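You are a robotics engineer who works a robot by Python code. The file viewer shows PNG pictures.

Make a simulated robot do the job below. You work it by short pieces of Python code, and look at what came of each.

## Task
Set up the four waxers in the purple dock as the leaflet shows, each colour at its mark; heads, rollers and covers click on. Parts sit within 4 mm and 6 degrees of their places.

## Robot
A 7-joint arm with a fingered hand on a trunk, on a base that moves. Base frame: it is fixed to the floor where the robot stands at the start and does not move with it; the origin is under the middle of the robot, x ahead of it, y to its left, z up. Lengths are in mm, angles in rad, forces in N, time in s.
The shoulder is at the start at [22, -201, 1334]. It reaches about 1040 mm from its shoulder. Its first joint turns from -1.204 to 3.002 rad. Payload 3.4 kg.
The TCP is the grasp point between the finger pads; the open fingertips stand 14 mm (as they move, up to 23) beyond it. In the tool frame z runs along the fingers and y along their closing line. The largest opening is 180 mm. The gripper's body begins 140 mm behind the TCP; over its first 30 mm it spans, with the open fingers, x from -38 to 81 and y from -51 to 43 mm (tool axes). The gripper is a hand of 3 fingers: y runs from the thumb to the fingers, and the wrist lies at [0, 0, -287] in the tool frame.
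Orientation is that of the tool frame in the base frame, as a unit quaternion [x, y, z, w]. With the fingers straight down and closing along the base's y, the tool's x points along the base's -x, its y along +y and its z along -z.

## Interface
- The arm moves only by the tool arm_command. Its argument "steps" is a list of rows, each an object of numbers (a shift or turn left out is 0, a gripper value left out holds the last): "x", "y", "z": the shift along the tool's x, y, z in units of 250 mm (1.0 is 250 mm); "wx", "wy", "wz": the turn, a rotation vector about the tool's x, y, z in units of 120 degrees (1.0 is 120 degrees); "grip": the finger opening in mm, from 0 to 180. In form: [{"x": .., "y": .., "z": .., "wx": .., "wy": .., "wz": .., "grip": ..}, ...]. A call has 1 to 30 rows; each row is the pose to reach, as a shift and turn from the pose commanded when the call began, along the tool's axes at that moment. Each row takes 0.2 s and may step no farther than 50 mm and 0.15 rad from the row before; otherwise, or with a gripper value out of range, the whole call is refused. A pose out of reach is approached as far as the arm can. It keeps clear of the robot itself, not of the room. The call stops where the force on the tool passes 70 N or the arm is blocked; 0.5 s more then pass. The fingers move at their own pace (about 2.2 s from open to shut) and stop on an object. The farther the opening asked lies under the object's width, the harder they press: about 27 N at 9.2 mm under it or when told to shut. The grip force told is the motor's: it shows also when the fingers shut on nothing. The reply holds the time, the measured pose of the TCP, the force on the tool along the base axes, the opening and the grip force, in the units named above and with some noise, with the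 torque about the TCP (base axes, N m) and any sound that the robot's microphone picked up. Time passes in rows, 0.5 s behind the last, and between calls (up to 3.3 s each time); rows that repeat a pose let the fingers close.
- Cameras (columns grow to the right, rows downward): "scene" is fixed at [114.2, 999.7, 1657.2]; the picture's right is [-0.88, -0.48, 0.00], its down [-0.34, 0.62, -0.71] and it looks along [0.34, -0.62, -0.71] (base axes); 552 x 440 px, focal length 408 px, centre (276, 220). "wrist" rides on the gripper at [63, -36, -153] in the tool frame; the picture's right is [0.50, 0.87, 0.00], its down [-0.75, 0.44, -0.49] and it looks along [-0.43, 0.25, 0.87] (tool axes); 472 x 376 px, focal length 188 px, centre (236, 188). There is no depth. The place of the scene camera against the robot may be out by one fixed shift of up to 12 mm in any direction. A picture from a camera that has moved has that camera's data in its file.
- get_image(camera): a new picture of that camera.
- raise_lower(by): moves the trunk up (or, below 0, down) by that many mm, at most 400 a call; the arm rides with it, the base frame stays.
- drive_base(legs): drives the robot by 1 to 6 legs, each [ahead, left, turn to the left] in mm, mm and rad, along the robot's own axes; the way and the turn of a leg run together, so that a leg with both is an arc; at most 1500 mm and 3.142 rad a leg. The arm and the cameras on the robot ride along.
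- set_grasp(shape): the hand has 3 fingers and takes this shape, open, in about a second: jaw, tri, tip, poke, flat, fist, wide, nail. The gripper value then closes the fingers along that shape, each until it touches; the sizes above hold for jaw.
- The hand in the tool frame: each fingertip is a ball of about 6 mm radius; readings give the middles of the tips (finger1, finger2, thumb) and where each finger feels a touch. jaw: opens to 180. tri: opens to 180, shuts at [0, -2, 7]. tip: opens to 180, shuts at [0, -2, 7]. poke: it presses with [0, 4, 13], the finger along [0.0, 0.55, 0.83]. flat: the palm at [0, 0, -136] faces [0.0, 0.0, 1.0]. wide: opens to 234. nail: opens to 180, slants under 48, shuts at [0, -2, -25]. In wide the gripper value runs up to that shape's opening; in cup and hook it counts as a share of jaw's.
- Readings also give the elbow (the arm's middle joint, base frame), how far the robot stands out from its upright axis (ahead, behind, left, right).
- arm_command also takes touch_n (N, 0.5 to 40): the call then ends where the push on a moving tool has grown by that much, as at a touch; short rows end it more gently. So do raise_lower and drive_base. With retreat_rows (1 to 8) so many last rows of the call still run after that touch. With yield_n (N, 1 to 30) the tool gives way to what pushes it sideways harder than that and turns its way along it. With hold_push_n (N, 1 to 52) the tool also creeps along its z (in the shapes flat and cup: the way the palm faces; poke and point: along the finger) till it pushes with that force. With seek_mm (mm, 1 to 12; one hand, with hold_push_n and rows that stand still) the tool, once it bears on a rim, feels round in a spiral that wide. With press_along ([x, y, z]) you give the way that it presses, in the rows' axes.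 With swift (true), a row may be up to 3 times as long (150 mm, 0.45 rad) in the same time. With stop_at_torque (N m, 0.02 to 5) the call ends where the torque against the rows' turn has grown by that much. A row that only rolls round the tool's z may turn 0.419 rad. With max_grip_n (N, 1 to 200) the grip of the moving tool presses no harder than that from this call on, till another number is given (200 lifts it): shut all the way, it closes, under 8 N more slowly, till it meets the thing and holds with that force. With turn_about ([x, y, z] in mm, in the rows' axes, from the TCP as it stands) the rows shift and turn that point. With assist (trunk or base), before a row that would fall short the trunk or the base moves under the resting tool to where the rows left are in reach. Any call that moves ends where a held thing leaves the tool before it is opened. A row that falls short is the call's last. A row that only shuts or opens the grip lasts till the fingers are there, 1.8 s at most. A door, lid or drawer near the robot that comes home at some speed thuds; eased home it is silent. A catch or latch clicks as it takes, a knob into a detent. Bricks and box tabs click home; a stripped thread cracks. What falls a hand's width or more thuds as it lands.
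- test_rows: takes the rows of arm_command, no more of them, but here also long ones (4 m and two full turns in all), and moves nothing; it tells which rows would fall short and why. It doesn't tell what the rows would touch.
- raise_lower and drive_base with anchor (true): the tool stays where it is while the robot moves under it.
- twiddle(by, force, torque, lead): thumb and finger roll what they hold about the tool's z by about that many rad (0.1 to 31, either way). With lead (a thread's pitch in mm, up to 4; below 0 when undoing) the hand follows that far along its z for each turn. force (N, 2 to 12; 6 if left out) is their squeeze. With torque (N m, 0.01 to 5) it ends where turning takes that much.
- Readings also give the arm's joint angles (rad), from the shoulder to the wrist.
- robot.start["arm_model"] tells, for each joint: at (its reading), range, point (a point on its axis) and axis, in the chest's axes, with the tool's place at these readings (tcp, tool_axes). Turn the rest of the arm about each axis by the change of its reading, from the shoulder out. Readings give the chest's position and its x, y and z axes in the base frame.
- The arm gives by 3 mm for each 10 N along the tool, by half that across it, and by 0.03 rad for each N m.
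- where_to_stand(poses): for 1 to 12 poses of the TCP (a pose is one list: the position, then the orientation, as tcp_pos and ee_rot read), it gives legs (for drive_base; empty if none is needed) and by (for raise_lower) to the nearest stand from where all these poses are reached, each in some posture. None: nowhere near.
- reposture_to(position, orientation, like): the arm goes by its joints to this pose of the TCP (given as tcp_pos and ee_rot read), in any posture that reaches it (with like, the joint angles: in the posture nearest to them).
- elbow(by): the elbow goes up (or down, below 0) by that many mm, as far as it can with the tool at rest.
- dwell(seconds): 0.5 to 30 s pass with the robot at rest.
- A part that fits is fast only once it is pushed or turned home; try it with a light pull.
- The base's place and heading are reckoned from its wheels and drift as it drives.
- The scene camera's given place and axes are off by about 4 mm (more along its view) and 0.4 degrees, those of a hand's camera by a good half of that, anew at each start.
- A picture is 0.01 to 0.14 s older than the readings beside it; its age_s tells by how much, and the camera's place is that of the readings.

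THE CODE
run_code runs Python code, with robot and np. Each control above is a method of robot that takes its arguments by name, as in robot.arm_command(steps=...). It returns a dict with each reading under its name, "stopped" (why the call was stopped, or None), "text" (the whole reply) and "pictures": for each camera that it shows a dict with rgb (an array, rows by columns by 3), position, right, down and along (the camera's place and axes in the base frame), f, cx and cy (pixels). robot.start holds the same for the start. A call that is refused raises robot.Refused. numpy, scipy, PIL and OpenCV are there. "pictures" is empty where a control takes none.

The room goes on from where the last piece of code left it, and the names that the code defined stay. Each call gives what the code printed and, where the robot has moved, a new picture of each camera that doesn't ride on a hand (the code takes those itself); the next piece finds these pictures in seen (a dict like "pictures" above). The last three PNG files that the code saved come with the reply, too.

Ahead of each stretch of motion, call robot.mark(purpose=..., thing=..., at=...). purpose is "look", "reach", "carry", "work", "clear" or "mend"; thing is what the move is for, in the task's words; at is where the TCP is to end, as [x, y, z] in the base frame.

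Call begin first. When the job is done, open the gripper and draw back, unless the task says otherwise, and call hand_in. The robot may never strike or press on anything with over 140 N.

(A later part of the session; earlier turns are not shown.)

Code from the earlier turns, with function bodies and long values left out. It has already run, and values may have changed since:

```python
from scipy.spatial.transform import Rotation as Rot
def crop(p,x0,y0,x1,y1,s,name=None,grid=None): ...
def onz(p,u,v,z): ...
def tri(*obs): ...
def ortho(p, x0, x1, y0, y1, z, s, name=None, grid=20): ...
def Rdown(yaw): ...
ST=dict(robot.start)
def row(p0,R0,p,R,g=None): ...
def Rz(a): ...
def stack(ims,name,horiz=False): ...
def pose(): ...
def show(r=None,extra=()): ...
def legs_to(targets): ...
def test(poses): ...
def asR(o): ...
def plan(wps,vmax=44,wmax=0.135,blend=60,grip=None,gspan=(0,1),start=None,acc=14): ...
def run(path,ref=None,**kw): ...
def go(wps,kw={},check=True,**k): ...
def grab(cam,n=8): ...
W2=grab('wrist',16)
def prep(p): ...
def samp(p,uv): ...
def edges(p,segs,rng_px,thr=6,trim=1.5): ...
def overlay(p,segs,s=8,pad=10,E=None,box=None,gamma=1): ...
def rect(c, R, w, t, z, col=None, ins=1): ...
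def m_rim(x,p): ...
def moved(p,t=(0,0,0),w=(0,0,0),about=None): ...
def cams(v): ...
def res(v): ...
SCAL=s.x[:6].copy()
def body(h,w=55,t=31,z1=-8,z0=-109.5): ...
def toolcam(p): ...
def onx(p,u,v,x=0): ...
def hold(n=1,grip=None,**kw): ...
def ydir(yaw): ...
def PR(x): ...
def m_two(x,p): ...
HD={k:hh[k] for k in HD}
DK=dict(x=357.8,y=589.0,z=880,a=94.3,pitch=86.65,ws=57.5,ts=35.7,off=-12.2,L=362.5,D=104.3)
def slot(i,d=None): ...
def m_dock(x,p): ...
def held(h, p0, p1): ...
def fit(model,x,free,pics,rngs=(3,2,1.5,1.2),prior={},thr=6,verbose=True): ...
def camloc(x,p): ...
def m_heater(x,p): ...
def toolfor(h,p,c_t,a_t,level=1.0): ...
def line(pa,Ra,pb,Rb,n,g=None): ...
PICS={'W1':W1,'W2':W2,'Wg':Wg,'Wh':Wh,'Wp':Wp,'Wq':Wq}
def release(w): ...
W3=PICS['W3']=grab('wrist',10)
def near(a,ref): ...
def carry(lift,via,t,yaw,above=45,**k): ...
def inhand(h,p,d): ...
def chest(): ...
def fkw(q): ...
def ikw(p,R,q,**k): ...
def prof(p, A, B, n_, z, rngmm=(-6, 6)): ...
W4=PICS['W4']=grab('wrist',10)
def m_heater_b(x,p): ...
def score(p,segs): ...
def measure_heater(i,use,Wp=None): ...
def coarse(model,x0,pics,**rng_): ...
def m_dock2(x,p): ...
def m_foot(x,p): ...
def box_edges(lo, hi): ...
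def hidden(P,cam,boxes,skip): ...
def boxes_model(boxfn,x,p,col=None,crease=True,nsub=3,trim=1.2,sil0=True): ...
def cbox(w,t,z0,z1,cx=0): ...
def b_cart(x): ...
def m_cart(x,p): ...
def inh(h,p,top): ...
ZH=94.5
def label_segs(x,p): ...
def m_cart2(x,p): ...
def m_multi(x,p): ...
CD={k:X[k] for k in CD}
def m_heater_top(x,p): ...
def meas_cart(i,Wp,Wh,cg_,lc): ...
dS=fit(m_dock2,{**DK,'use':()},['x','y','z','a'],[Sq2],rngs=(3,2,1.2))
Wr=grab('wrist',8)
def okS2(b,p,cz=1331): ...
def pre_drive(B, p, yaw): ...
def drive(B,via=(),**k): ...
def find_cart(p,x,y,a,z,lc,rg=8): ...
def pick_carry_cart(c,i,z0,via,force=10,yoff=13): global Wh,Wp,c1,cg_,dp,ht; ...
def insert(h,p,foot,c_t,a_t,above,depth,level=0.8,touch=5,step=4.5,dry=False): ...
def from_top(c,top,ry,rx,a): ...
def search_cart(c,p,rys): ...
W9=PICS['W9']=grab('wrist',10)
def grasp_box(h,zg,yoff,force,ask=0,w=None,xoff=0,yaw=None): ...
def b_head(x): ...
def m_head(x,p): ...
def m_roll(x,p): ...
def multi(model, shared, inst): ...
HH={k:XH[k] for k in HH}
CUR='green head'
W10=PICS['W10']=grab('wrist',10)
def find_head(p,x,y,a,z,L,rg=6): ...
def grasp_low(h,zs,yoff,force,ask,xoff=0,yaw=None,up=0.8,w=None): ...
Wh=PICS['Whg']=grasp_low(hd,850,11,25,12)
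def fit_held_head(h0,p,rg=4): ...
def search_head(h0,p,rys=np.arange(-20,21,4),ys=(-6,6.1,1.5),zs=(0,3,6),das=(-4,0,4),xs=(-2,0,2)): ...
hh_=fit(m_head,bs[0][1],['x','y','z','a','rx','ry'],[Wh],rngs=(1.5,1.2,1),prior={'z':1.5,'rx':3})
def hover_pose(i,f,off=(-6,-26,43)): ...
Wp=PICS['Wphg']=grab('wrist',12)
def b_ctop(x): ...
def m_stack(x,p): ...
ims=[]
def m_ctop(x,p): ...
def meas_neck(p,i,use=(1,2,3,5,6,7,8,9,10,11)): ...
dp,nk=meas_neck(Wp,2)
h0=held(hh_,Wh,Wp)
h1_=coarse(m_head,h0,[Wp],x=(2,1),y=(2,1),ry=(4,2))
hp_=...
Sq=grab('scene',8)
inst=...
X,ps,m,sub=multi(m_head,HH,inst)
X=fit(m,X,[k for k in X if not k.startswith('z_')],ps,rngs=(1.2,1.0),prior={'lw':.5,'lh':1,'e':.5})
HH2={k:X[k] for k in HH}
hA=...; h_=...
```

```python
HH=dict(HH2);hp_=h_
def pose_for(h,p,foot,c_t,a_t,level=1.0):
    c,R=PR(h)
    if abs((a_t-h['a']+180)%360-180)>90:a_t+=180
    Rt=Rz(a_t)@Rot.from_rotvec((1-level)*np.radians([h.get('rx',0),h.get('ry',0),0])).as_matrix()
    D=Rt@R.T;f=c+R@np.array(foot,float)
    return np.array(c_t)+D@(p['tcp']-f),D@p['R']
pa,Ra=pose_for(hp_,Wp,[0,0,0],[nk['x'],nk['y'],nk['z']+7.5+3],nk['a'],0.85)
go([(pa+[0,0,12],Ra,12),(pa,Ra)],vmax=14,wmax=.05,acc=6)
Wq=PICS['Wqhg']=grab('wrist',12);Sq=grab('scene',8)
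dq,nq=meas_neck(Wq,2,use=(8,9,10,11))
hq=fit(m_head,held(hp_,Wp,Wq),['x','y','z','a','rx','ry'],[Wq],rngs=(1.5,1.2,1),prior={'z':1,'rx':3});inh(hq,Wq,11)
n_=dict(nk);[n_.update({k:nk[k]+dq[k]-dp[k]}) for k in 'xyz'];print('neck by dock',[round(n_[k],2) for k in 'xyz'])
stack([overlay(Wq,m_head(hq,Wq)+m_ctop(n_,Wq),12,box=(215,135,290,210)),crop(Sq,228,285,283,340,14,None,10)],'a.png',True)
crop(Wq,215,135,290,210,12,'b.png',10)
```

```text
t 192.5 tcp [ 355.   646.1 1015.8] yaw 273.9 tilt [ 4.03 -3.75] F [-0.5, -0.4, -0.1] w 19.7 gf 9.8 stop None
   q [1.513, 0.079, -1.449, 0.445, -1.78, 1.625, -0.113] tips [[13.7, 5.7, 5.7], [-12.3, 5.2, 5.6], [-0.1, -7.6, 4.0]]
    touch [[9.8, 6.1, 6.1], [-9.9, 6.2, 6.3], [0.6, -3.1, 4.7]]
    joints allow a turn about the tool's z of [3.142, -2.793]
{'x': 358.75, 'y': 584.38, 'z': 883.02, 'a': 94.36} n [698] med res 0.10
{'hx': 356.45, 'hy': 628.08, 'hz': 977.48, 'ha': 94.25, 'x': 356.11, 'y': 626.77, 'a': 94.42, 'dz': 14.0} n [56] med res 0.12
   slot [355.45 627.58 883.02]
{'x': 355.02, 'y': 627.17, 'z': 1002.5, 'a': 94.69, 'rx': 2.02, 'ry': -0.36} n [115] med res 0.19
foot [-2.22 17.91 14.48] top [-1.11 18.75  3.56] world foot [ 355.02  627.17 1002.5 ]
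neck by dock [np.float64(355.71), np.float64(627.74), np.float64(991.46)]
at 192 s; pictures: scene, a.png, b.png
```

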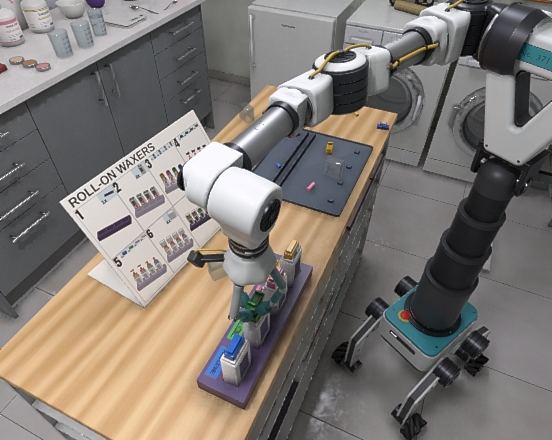

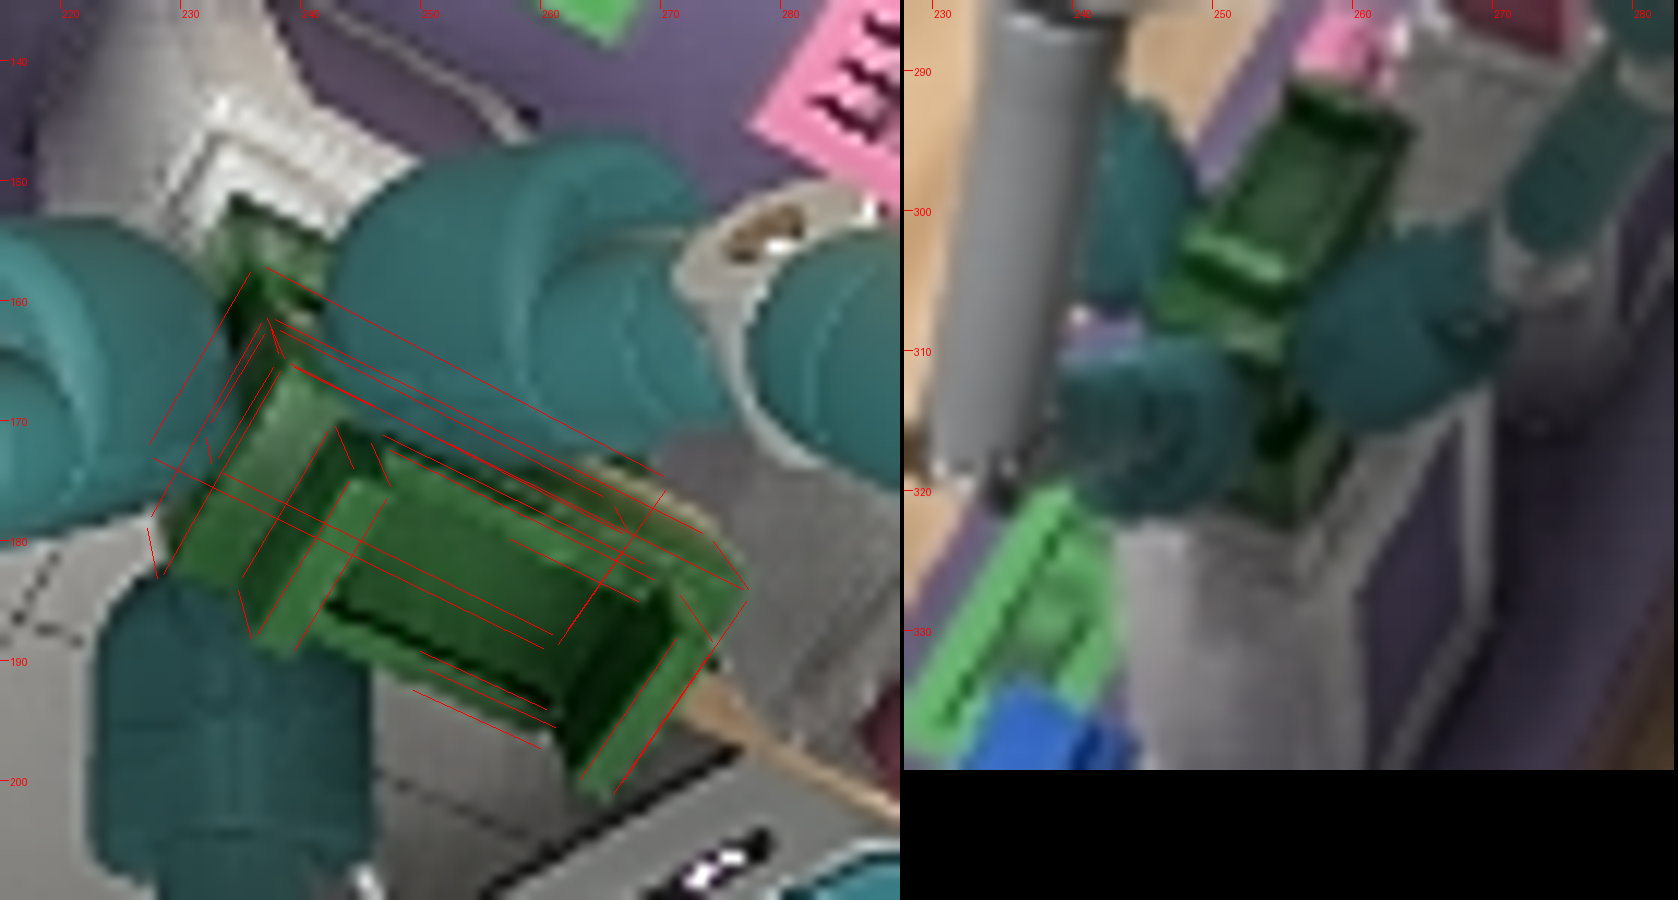

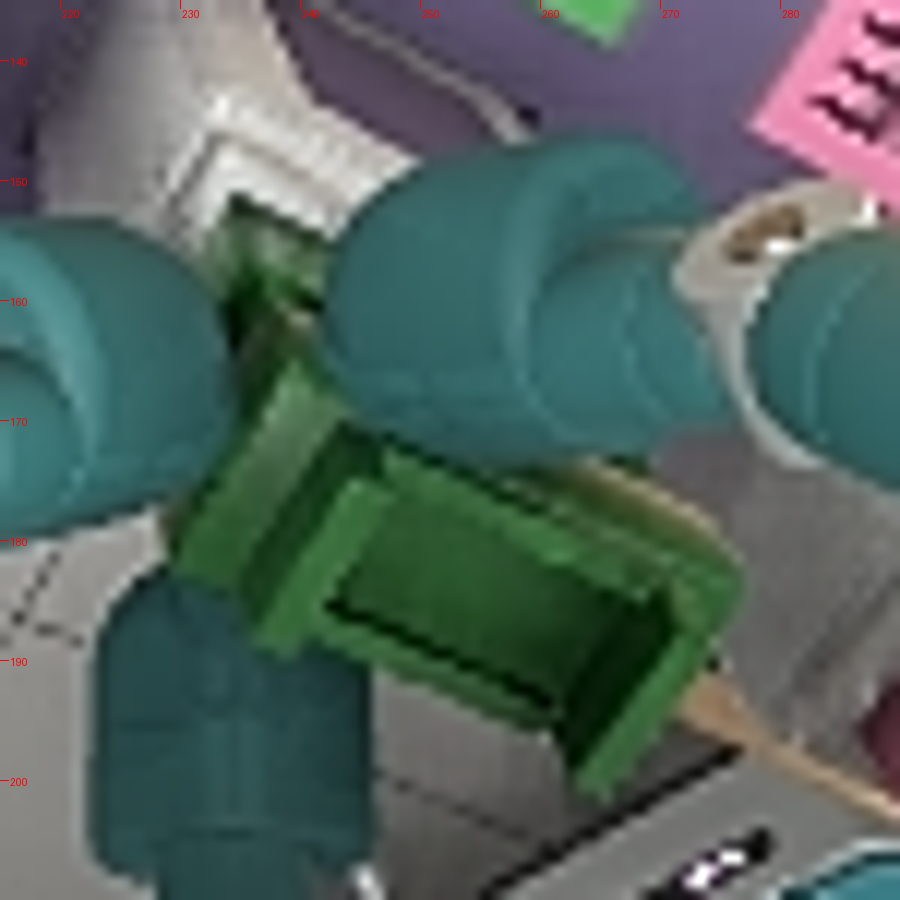

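```python
p0,R0=pose();pa=p0+[0.6,0.5,-0.5]
r=run(line(p0,R0,pa,R0,1)+line(pa,R0,pa-[0,0,14],R0,7),touch_n=3);show(r);print(r['ft_torque'])
Wq2=grab('wrist',12);Sq=grab('scene',8)
hq2=fit(m_head,held(hq,Wq,Wq2),['x','y','z','a','rx','ry'],[Wq2],rngs=(2,1.5,1.2,1),prior={'z':1,'rx':3});inh(hq2,Wq2,11)
stack([crop(Wq2,215,135,290,210,12,None,10),crop(Sq,228,285,283,340,14,None,10)],'a.png',True)
```

```text
t 194.7 tcp [ 355.   648.2 1004.6] yaw 273.9 tilt [ 4.03 -3.98] F [-0.2, 1.2, -0.7] w 19.4 gf 9.9 stop stopped in row 8: the force on the tool changed by as much as was asked; the commanded pose now lies on the row's line, as far along as the tool got
   q [1.501, 0.068, -1.452, 0.421, -1.782, 1.609, -0.126] tips [[13.4, 5.5, 6.0], [-12.3, 5.2, 5.6], [-0.1, -9.3, 4.7]]
    touch [[9.8, 5.9, 6.9], [-10.3, 6.9, 6.4], [-0.2, -3.7, 4.5]]
    joints allow a turn about the tool's z of [3.142, -2.793]
    stopped in row 8 the force on the tool changed by as much as was asked; the commanded pose now lies on the row's line, as far along as the tool got
[-0.01, 0.01, 0.04]
{'x': 356.16, 'y': 626.97, 'z': 992.13, 'a': 93.54, 'rx': -5.11, 'ry': 7.97} n [118] med res 0.16
foot [-1.19 20.28 13.97] top [-1.44 19.56  2.99] world foot [356.16 626.97 992.13]
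at 195 s; pictures: scene, a.png
```

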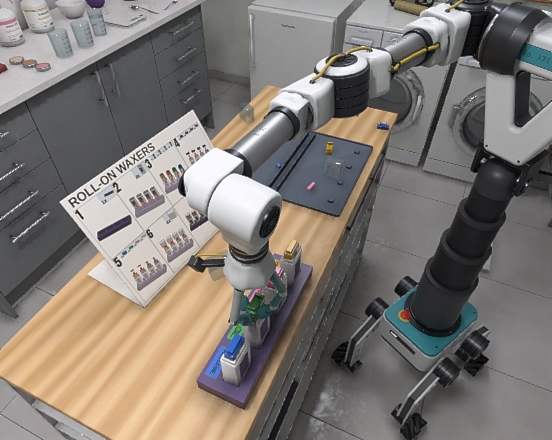

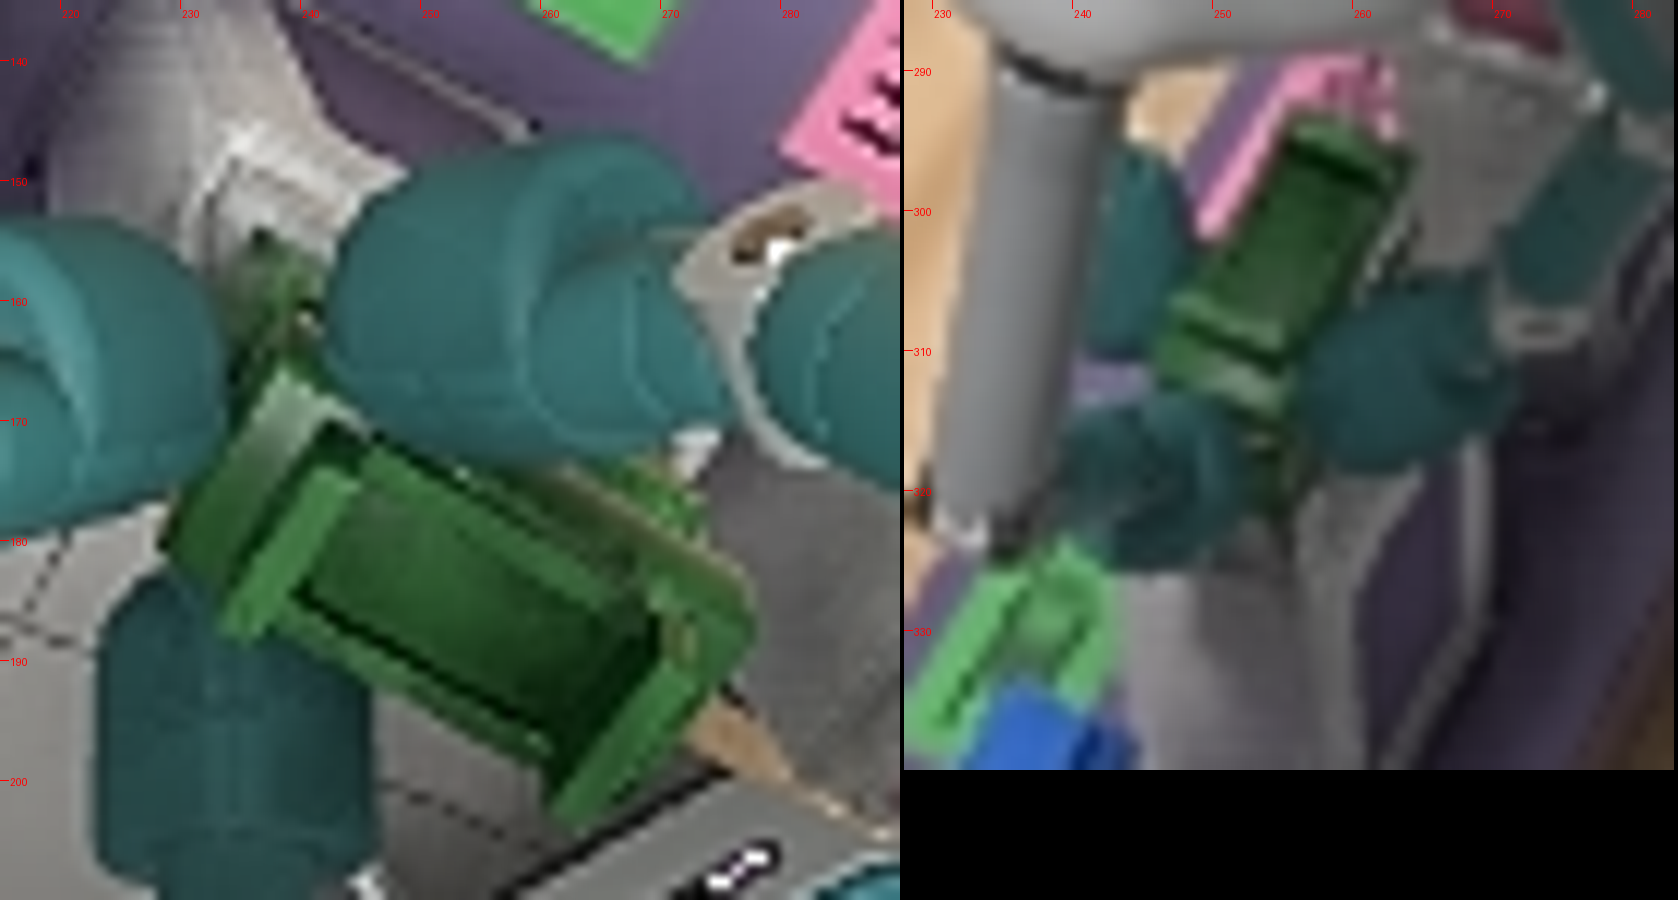

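```python
show()
Wq2=grab('wrist',12);Sq=grab('scene',10)
dq2=fit(m_dock2,{**DK,'use':()},['x','y','z','a'],[Wq2],rngs=(4,3,2,1.2))
Sq2=moved(Sq,SCAL[:3],SCAL[3:]);Sq2=moved(Sq2,np.array([dq2[k]-dS[k] for k in 'xyz']))
# tie the scene camera to this frame on the blue cartridge
nb={**CD,'x':348.6+dq2['x']-dp['x'],'y':712.5+dq2['y']-dp['y'],'z':990.6+dq2['z']-dp['z'],'a':94.2}
nbs=fit(m_ctop,coarse(m_ctop,nb,[Sq2],x=(4,1),y=(4,1)),['x','y'],[Sq2],rngs=(1.2,1));print('scene offset',nbs['x']-nb['x'],nbs['y']-nb['y'])
Sq3=moved(Sq2,[nb['x']-nbs['x'],nb['y']-nbs['y'],0])
n_=dict(nk);[n_.update({k:nk[k]+dq2[k]-dp[k]}) for k in 'xyz'];print('neck',[round(n_[k],2) for k in 'xyz'])
for z0 in (992,994,996):
    c=dict(hq2);v=(Wq2['position']-PR(c)[0]);v=v/v[2]*(z0-c['z']);c.update(x=c['x']+v[0],y=c['y']+v[1],z=z0)
    h_=fit(m_head,c,['x','y','a','rx','ry'],[Wq2],rngs=(1.5,1.2,1));print(round(score(Wq2,m_head(h_,Wq2))),round(score(Sq3,m_head(h_,Sq3))))
h2v=fit(m_head,hq2,['x','y','z','a','rx','ry'],[Wq2,Sq3],rngs=(1.5,1.2,1));inh(h2v,Wq2,11)
stack([overlay(Wq2,m_head(h2v,Wq2)+m_ctop(n_,Wq2),12,box=(215,140,290,210)),overlay(Sq3,m_head(h2v,Sq3)+m_ctop(nb,Sq3),13,box=(220,288,275,360))],'a.png',True)
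```

```text
t 194.7 tcp [ 355.   648.2 1004.6] yaw 273.9 tilt [ 4.03 -3.98] F [-0.2, 1.2, -0.7] w 19.4 gf 9.9 stop stopped in row 8: the force on the tool changed by as much as was asked; the commanded pose now lies on the row's line, as far along as the tool got
   q [1.501, 0.068, -1.452, 0.421, -1.782, 1.609, -0.126] tips [[13.4, 5.5, 6.0], [-12.3, 5.2, 5.6], [-0.1, -9.3, 4.7]]
    touch [[9.8, 5.9, 6.9], [-10.3, 6.9, 6.4], [-0.2, -3.7, 4.5]]
    joints allow a turn about the tool's z of [3.142, -2.793]
    stopped in row 8 the force on the tool changed by as much as was asked; the commanded pose now lies on the row's line, as far along as the tool got
{'x': 356.78, 'y': 584.44, 'z': 883.22, 'a': 94.25} n [724] med res 0.10
{'x': 344.85, 'y': 717.21} n [57] med res 0.22
scene offset -2.6417394260608376 4.629784965010344
neck [np.float64(353.75), np.float64(627.8), np.float64(991.67)]
{'x': 356.13, 'y': 625.15, 'a': 95.11, 'rx': -4.81, 'ry': 12.11} n [128] med res 0.15
112 52
{'x': 356.92, 'y': 626.77, 'a': 94.14, 'rx': -5.84, 'ry': 10.02} n [133] med res 0.17
114 54
{'x': 357.69, 'y': 627.97, 'a': 93.9, 'rx': -6.74, 'ry': 9.23} n [135] med res 0.14
113 52
{'x': 356.86, 'y': 626.73, 'z': 993.87, 'a': 94.06, 'rx': -5.81, 'ry': 9.98} n [134, 22] med res 0.18
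foot [-0.4  20.69 12.3 ] top [-0.8  19.6   1.36] world foot [356.86 626.73 993.87]
at 195 s; pictures: a.png
```

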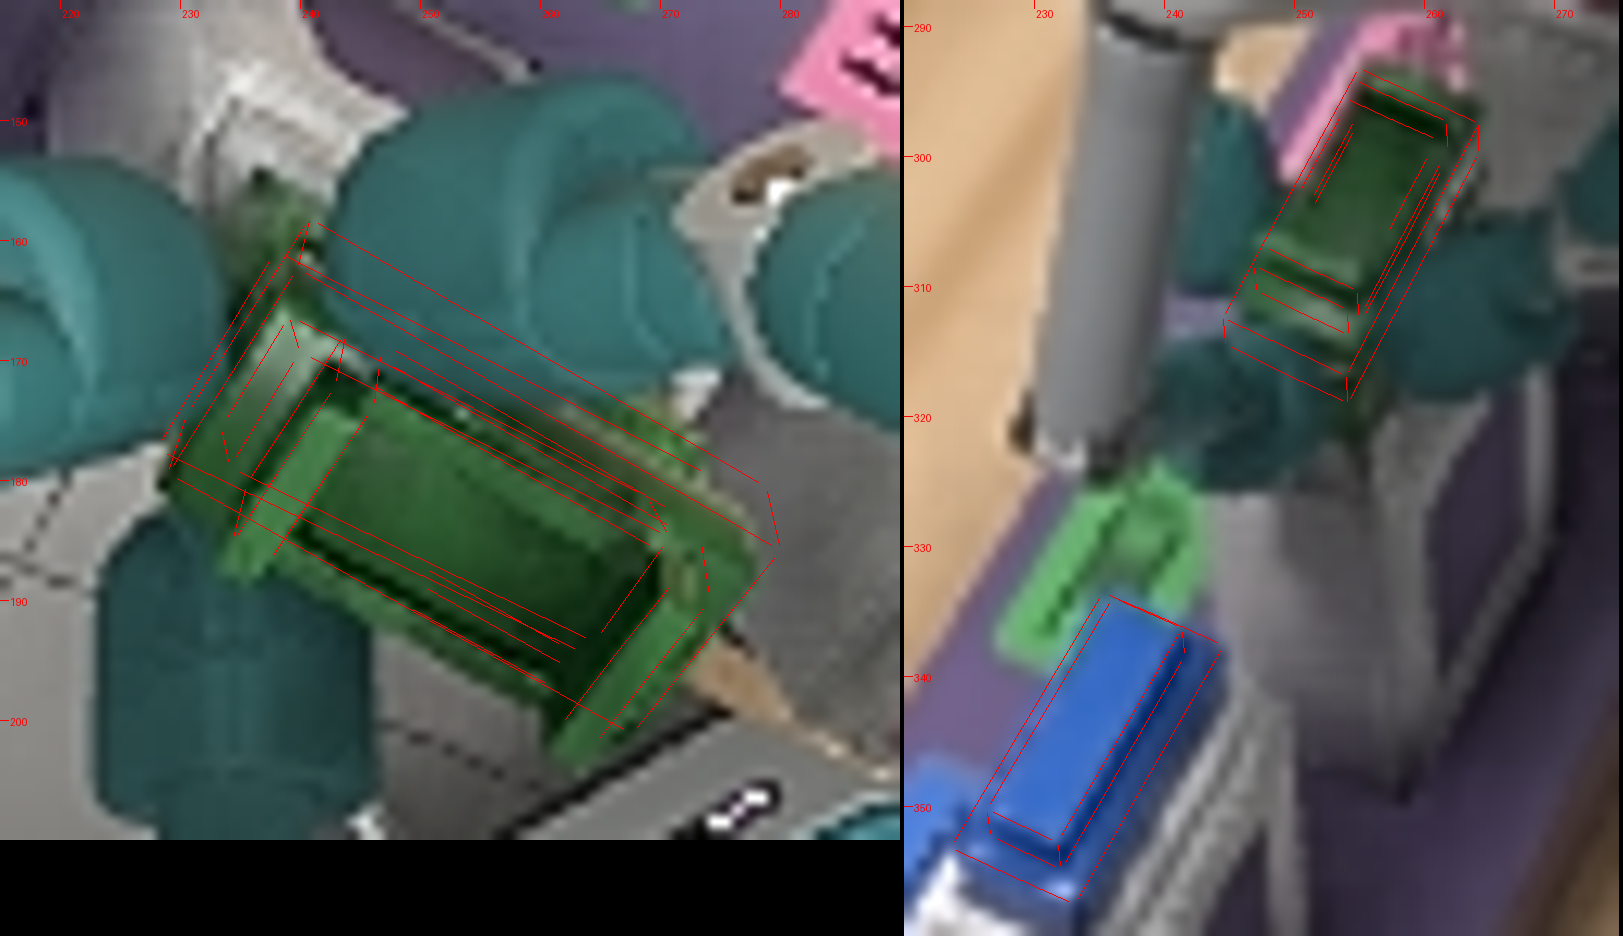

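```python
robot.mark(purpose='work',thing=CUR,at=[354,644,1004])
c,R=PR(h2v);e=c+R@[21,0,0]
pa,Ra=pose_for(h2v,Wq2,[21,0,0],e+[-0.8,-1.5,0.3],94.0,0.9)
p0,R0=pose();print(pa-p0)
p1=p0+[-0.5,-1.5,0.5]
r=run([(p1,R0,None)]+line(p1,R0,pa,Ra,5)+[(pa,Ra,None)]*2,touch_n=5);show(r)
Wq3=grab('wrist',12);Sq=grab('scene',10)
h3v=fit(m_head,coarse(m_head,held(h2v,Wq2,Wq3),[Wq3],ry=(8,2),rx=(6,3),y=(1,1)),['x','y','z','a','rx','ry'],[Wq3],rngs=(1.5,1.2,1),prior={'z':1});inh(h3v,Wq3,11)
stack([crop(Wq3,215,135,290,210,12,None,10),crop(Sq,228,285,283,340,14,None,10)],'a.png',True)
```

```text
[ 0.67 -3.66  0.25]
t 196.8 tcp [ 355.3  645.5 1006.5] yaw 273.8 tilt [-1.65  4.76] F [0.1, 0.8, 1.9] w 18.6 gf 10.3 stop None
   q [1.452, 0.284, -1.393, 0.771, -1.737, 1.497, 0.002] tips [[11.7, 5.3, 6.4], [-12.3, 5.2, 5.6], [-0.1, -9.3, 4.7]]
    mean force [-0.13, 1.21, 2.73]
    touch [[10.3, 6.5, 6.7], [-10.2, 6.1, 6.8], [-0.3, -4.8, 4.4]]
    joints allow a turn about the tool's z of [2.967, -2.967]
{'x': 357.43, 'y': 625.53, 'z': 994.36, 'a': 94.87, 'rx': -1.4, 'ry': 8.25} n [170] med res 0.14
foot [ 1.03 21.02 10.37] top [ 0.48 18.53 -0.33] world foot [357.43 625.53 994.36]
at 197 s; pictures: scene, a.png
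```

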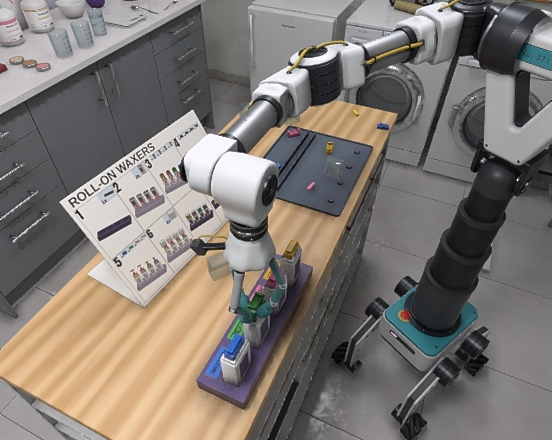

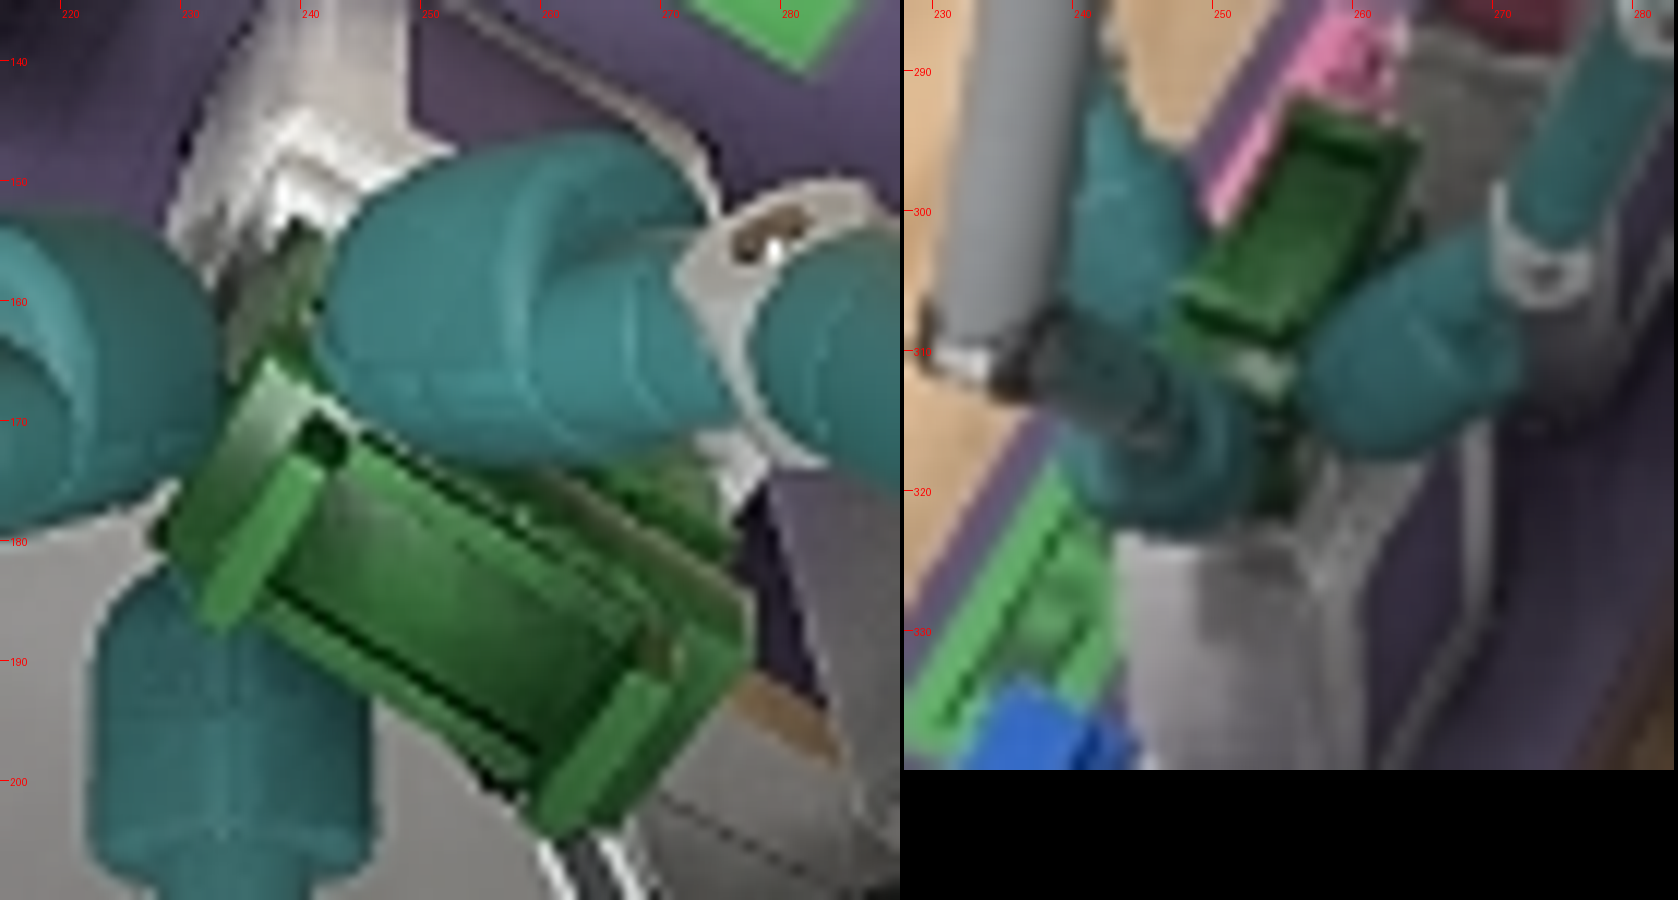

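```python
p0,R0=pose()
r=run([(p0+[0,0.8,0.8],R0,34)]*3);show(r)
p0,R0=pose();t=np.array([355.,629,1036])
go([(p0+[0,0,22],R0,12),(t,274.3)],vmax=16,acc=8,wmax=.06)
Wq4=grab('wrist',12);Sq=grab('scene',10)
d4,n4=meas_neck(Wq4,2,use=(1,2,5,6,8,9,10,11))
h4v=coarse(m_head,{**h3v,'x':n4['x'],'y':n4['y'],'z':n4['z']+2,'rx':0,'ry':4,'a':94.2},[Wq4],x=(2,1),y=(2,1),ry=(6,3),z=(2,2))
h4v=fit(m_head,h4v,['x','y','z','a','rx','ry'],[Wq4],rngs=(1.5,1.2,1),prior={'z':2})
stack([crop(Wq4,208,120,278,195,12,None,10),crop(Sq,228,285,283,340,14,None,10)],'a.png',True)
overlay(Wq4,m_head(h4v,Wq4),14,12,E=h4v['_E'][0]).save('b.png')
```

```text
t 198.7 tcp [ 356.3  645.  1004.7] yaw 273.8 tilt [-1.65  4.64] F [-0.1, -0.4, 0.6] w 33.5 gf 0.0 stop None
   q [1.45, 0.281, -1.393, 0.763, -1.738, 1.497, -0.003] tips [[20.3, 10.6, 7.6], [-19.8, 11.4, 8.1], [-0.1, -22.7, 7.2]]
    mean force [0.05, 0.19, 0.48]
    joints allow a turn about the tool's z of [2.967, -2.967]
t 200.0 tcp [ 355.8  628.2 1035.9] yaw 274.5 tilt [-0.11 -0.  ] F [0.1, -0.8, -0.9] w 33.5 gf 0.0 stop None
   q [1.504, 0.257, -1.408, 0.74, -1.726, 1.613, -0.005] tips [[20.3, 10.6, 7.6], [-19.8, 11.4, 8.1], [-0.1, -22.7, 7.2]]
    joints allow a turn about the tool's z of [2.967, -2.967]
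{'x': 359.26, 'y': 583.21, 'z': 882.48, 'a': 94.29} n [662] med res 0.09
{'hx': 357.46, 'hy': 626.47, 'hz': 976.97, 'ha': 94.14, 'x': 356.28, 'y': 626.46, 'a': 92.7, 'dz': 14.02} n [198] med res 0.18
   slot [356.02 626.42 882.48]
{'x': 357.34, 'y': 626.89, 'z': 995.64, 'a': 95.74, 'rx': -1.6, 'ry': 8.32} n [164] med res 0.23
at 200 s; pictures: scene, a.png, b.png
```

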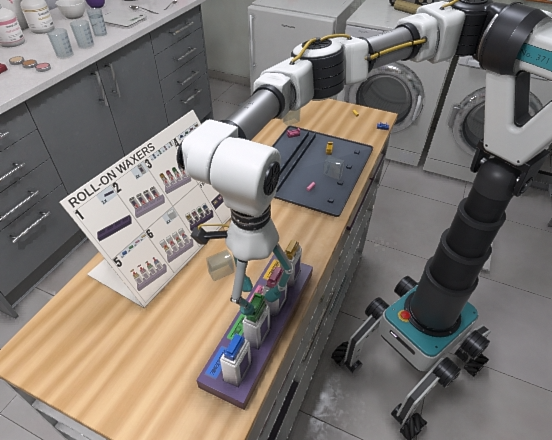

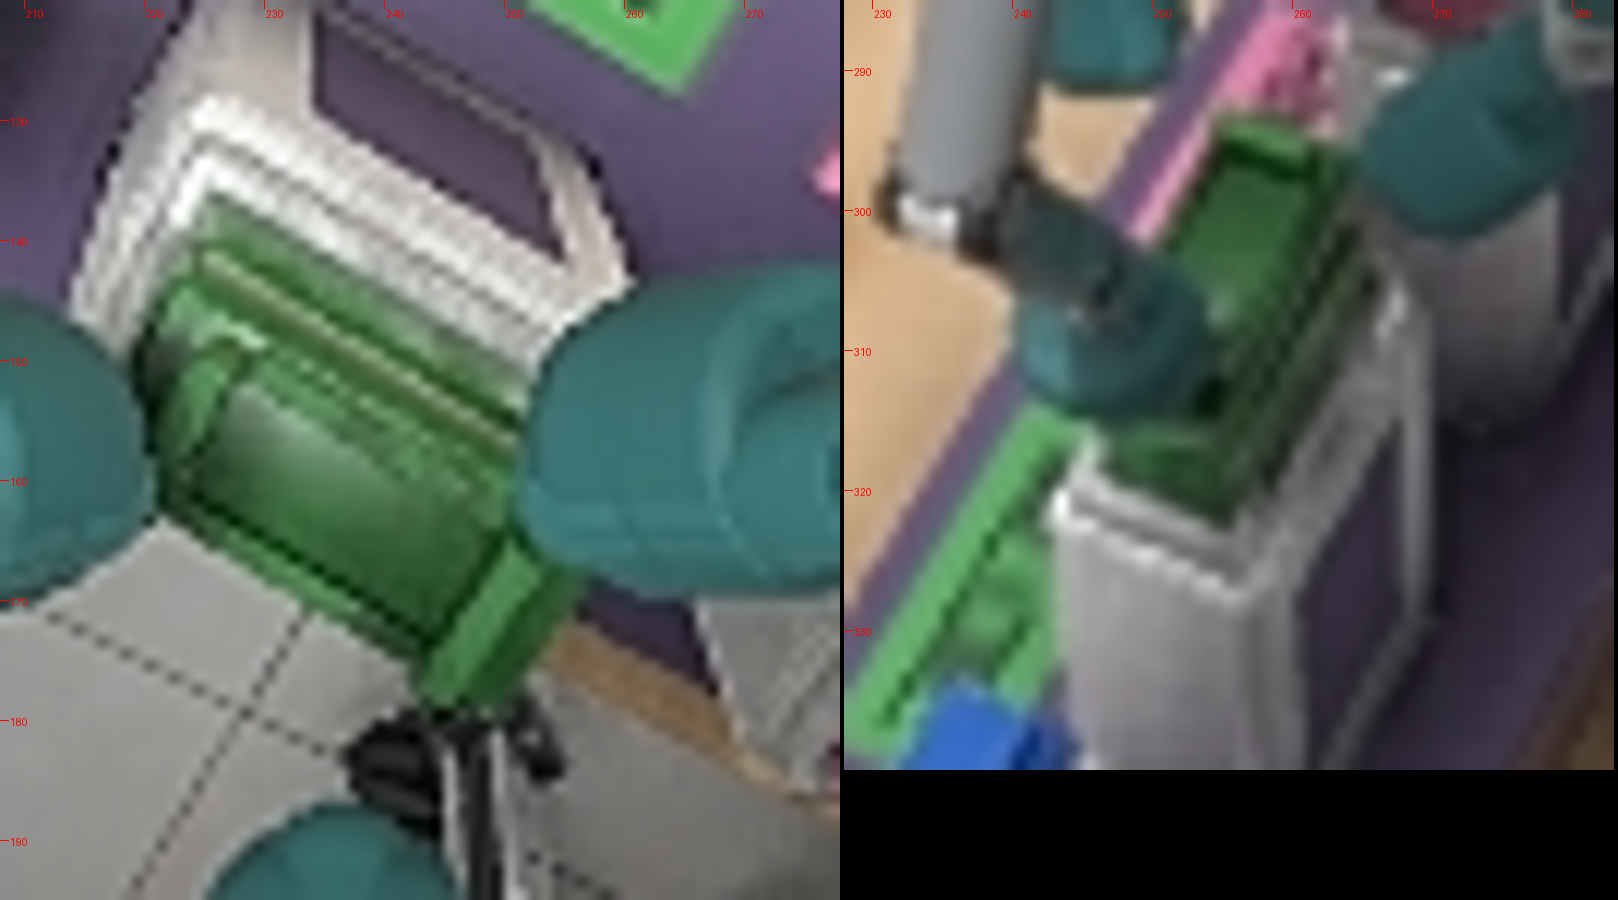

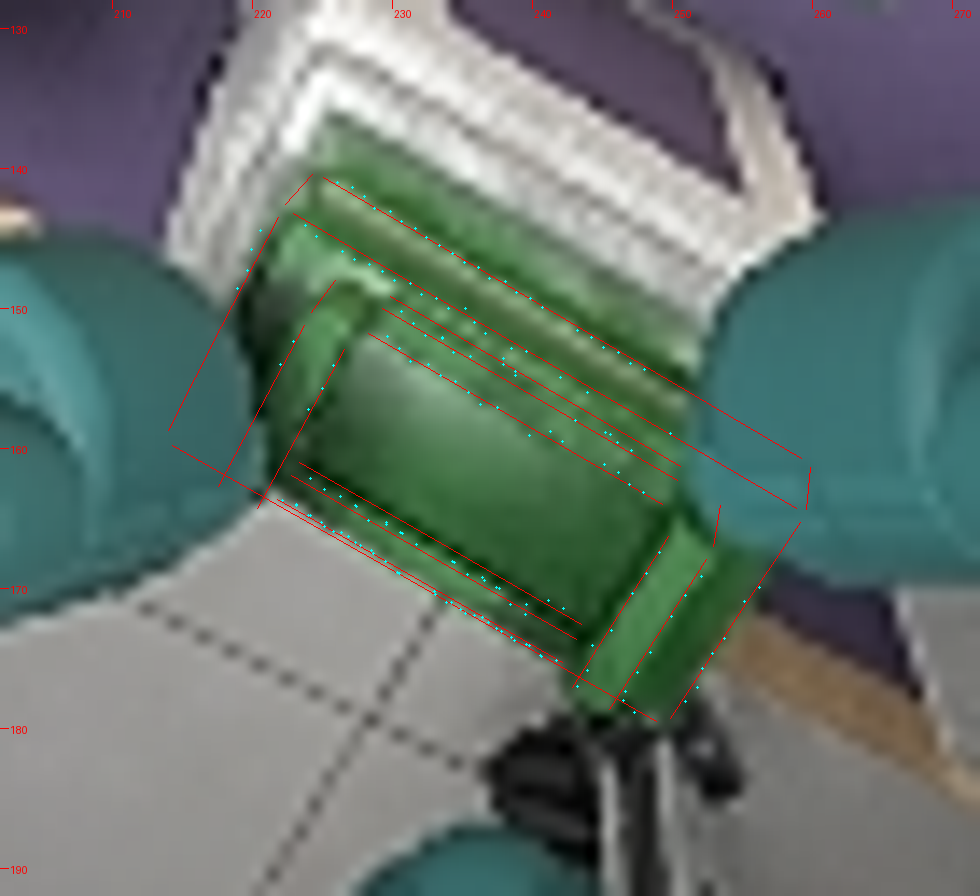

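```python
def press(xy,z_contact,force,depth=14,step=1.6,yaw=None):
    p0,R0=pose();R=R0 if yaw is None else Rdown(yaw)
    pa=np.array([xy[0],xy[1],z_contact+3]);n=max(1,int(np.ceil(np.linalg.norm(pa-p0)/5)))
    m=int(np.ceil((depth+3)/step))
    r=run(line(p0,R0,pa,R,n)+line(pa,R,pa-[0,0,depth+3],R,m),touch_n=force);show(r);return r
robot.mark(purpose='work',thing=CUR,at=[357,627,1018])
p0,R0=pose();pa=np.array([357.2,627,p0[2]-1])
r=run(line(p0,R0,pa,R0,4,0),max_grip_n=10);show(r)
r=press((357.2,627),1023.5,18);print(r['text'])
```

```text
t 201.7 tcp [ 356.4  629.2 1035.7] yaw 274.5 tilt [-0.11 -0.  ] F [-0.7, 0.0, 0.1] w 0.0 gf 11.1 stop None
   q [1.504, 0.258, -1.408, 0.742, -1.724, 1.614, -0.007] tips [[5.4, 2.6, 6.9], [-4.2, 2.0, 7.9], [-1.0, -4.9, 7.2]]
    joints allow a turn about the tool's z of [2.967, -2.967]
t 204.6 tcp [ 356.4  627.8 1018.5] yaw 274.4 tilt [-0.24  0.33] F [0.2, -0.1, 16.3] w 0.0 gf 10.5 stop None
   q [1.48, 0.264, -1.414, 0.745, -1.731, 1.585, -0.009] tips [[3.6, 1.6, 7.3], [-3.4, 2.2, 7.1], [-1.0, -4.9, 7.2]]
    joints allow a turn about the tool's z of [2.967, -2.967]
    heard snap
time_s: 204.6
tcp_pos: [356.4, 627.8, 1018.5]
ee_rot: [0.999, 0.038, -0.002, -0.003]
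force: [0.2, -0.1, 16.3]
ft_torque: [0.0, -0.04, -0.04]
grip_width: 0.0
gripper_force: 10.5
shape: jaw
fingertips: [[3.6, 1.6, 7.3], [-3.4, 2.2, 7.1], [-1.0, -4.9, 7.2]]
joint angles: [1.48, 0.264, -1.414, 0.745, -1.731, 1.585, -0.009]
elbow: [413.5, 273.1, 1305.6]
joints allow a turn about the tool's z of: [2.967, -2.967]
trunk travel left (down, up): [-443.0, 99.0]
robot x, y, heading: [7.1, 4.1, 1.163]
stands out: [790.0, 286.0, 262.0, 350.0]
chest position: [11.1, 11.4, 1338.1]
chest axes: [[0.3928, 0.9196, -0.007], [-0.9196, 0.3928, 0.0029], [0.0054, 0.0053, 1.0]]
heard: snap
at 205 s; pictures: scene
```

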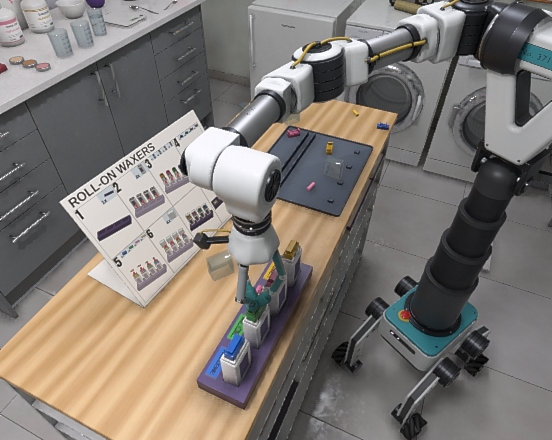

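```python
print(ST['tcp_pos'])
a=ortho(W9,560,730,-200,120,856,4,None,20)
a.save('a.png')
for n,p,uv in (('rail top',W9,(320,73)),('rail2',W9,(320,93.5))):print(n,onz(p,*uv,865))
print(tri((W9,319.5,73.3),(W4,260,218.5)),tri((W9,103.5,127),(W3,15.5,68.5)))
```

```text
[356.4, 627.8, 1018.5]
rail top [ 616.62 -155.72  865.  ]
rail2 [ 590.36 -157.79  865.  ]
(array([ 616.7 , -151.54,  869.73]), array([1.61, 1.61])) (array([589.68, 174.63, 874.12]), array([0.83, 0.83]))
at 205 s; pictures: a.png
```

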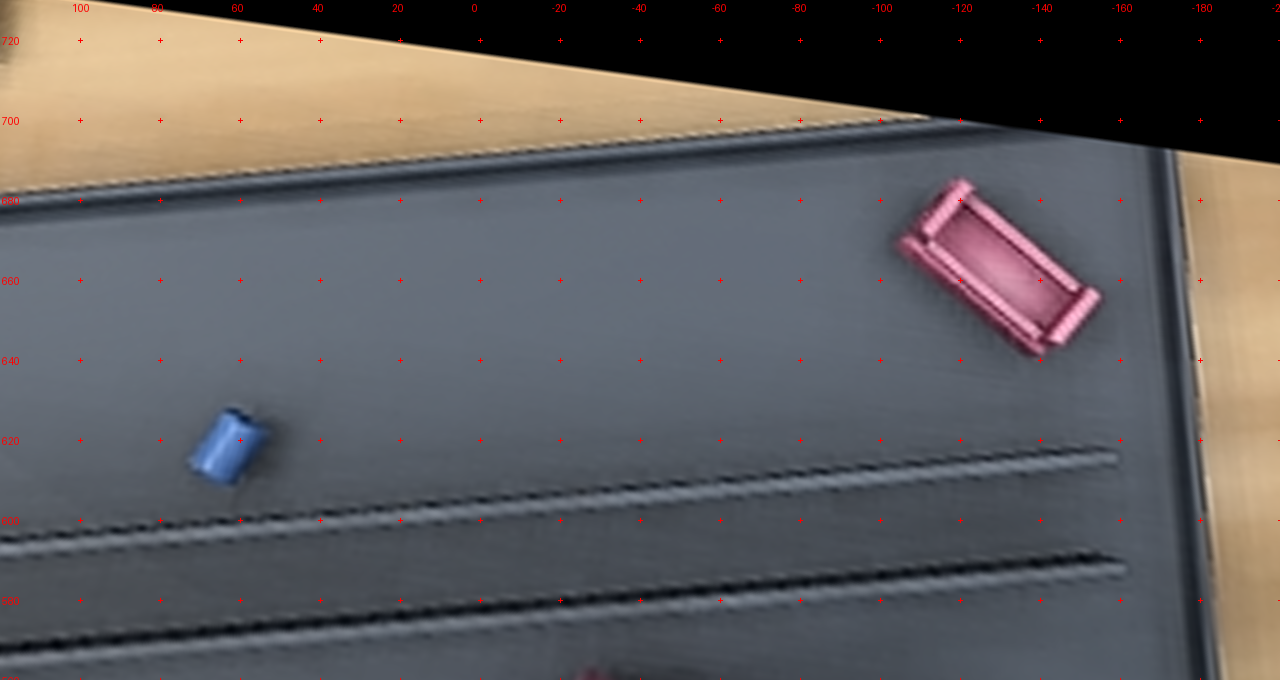

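```python
def go(wps,kw={},check=True,ref=None,**k):
    path=plan(wps,start=ref,**k);p0,R0=ref or pose()
    if check:
        t=robot.test_rows(steps=[row(p0,R0,p,R) for p,R,g in path[:30]])['text']
        assert t.startswith('every row'),t
    r=run(path,ref=(p0,R0),**kw);show(r);return r
def cmdref():
    # under load the commanded pose lies deeper than the measured one
    p0,R0=pose();return p0-[0,0,0.5*max(0,ST['force'][2]-1)],R0
robot.mark(purpose='clear',thing=CUR,at=[357,627,1060])
ref=cmdref();p0,R0=ref
yaw=230.1;g=np.array([662.,-127.6,866])-10*ydir(yaw)
CUR='pink head';robot.mark(purpose='reach',thing=CUR,at=g.tolist())
go([(p0+[0,0,65],R0,35),((520,250,1050),255,140),(g+[0,0,110],yaw,60),(g+[0,0,48],yaw)],ref=ref,vmax=47,wmax=.14,acc=15,grip=37,gspan=(.2,1))
W11=PICS['W11']=grab('wrist',10);crop(W11,0,0,472,376,3,'a.png',20)
hd=find_head(W11,662,-127.6,50.1,853,36.2)
Sq=grab('scene',10);crop(Sq,215,230,315,390,7,'c.png',10)
```

```text
t 210.2 tcp [ 668.4 -123.5  914.9] yaw 229.8 tilt [-0.11  0.04] F [0.4, -0.2, -1.2] w 36.1 gf 0.0 stop None
   q [1.342, 2.143, -1.852, 1.709, -1.508, 1.08, -0.169] tips [[20.9, 12.3, 6.6], [-22.1, 12.5, 7.4], [-0.1, -25.1, 6.8]]
    joints allow a turn about the tool's z of [3.142, -2.793]
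{'x': 659.62, 'y': -125.6, 'a': 49.52} n [159] med res 0.24
at 210 s; pictures: scene, a.png, b.png, c.png
```

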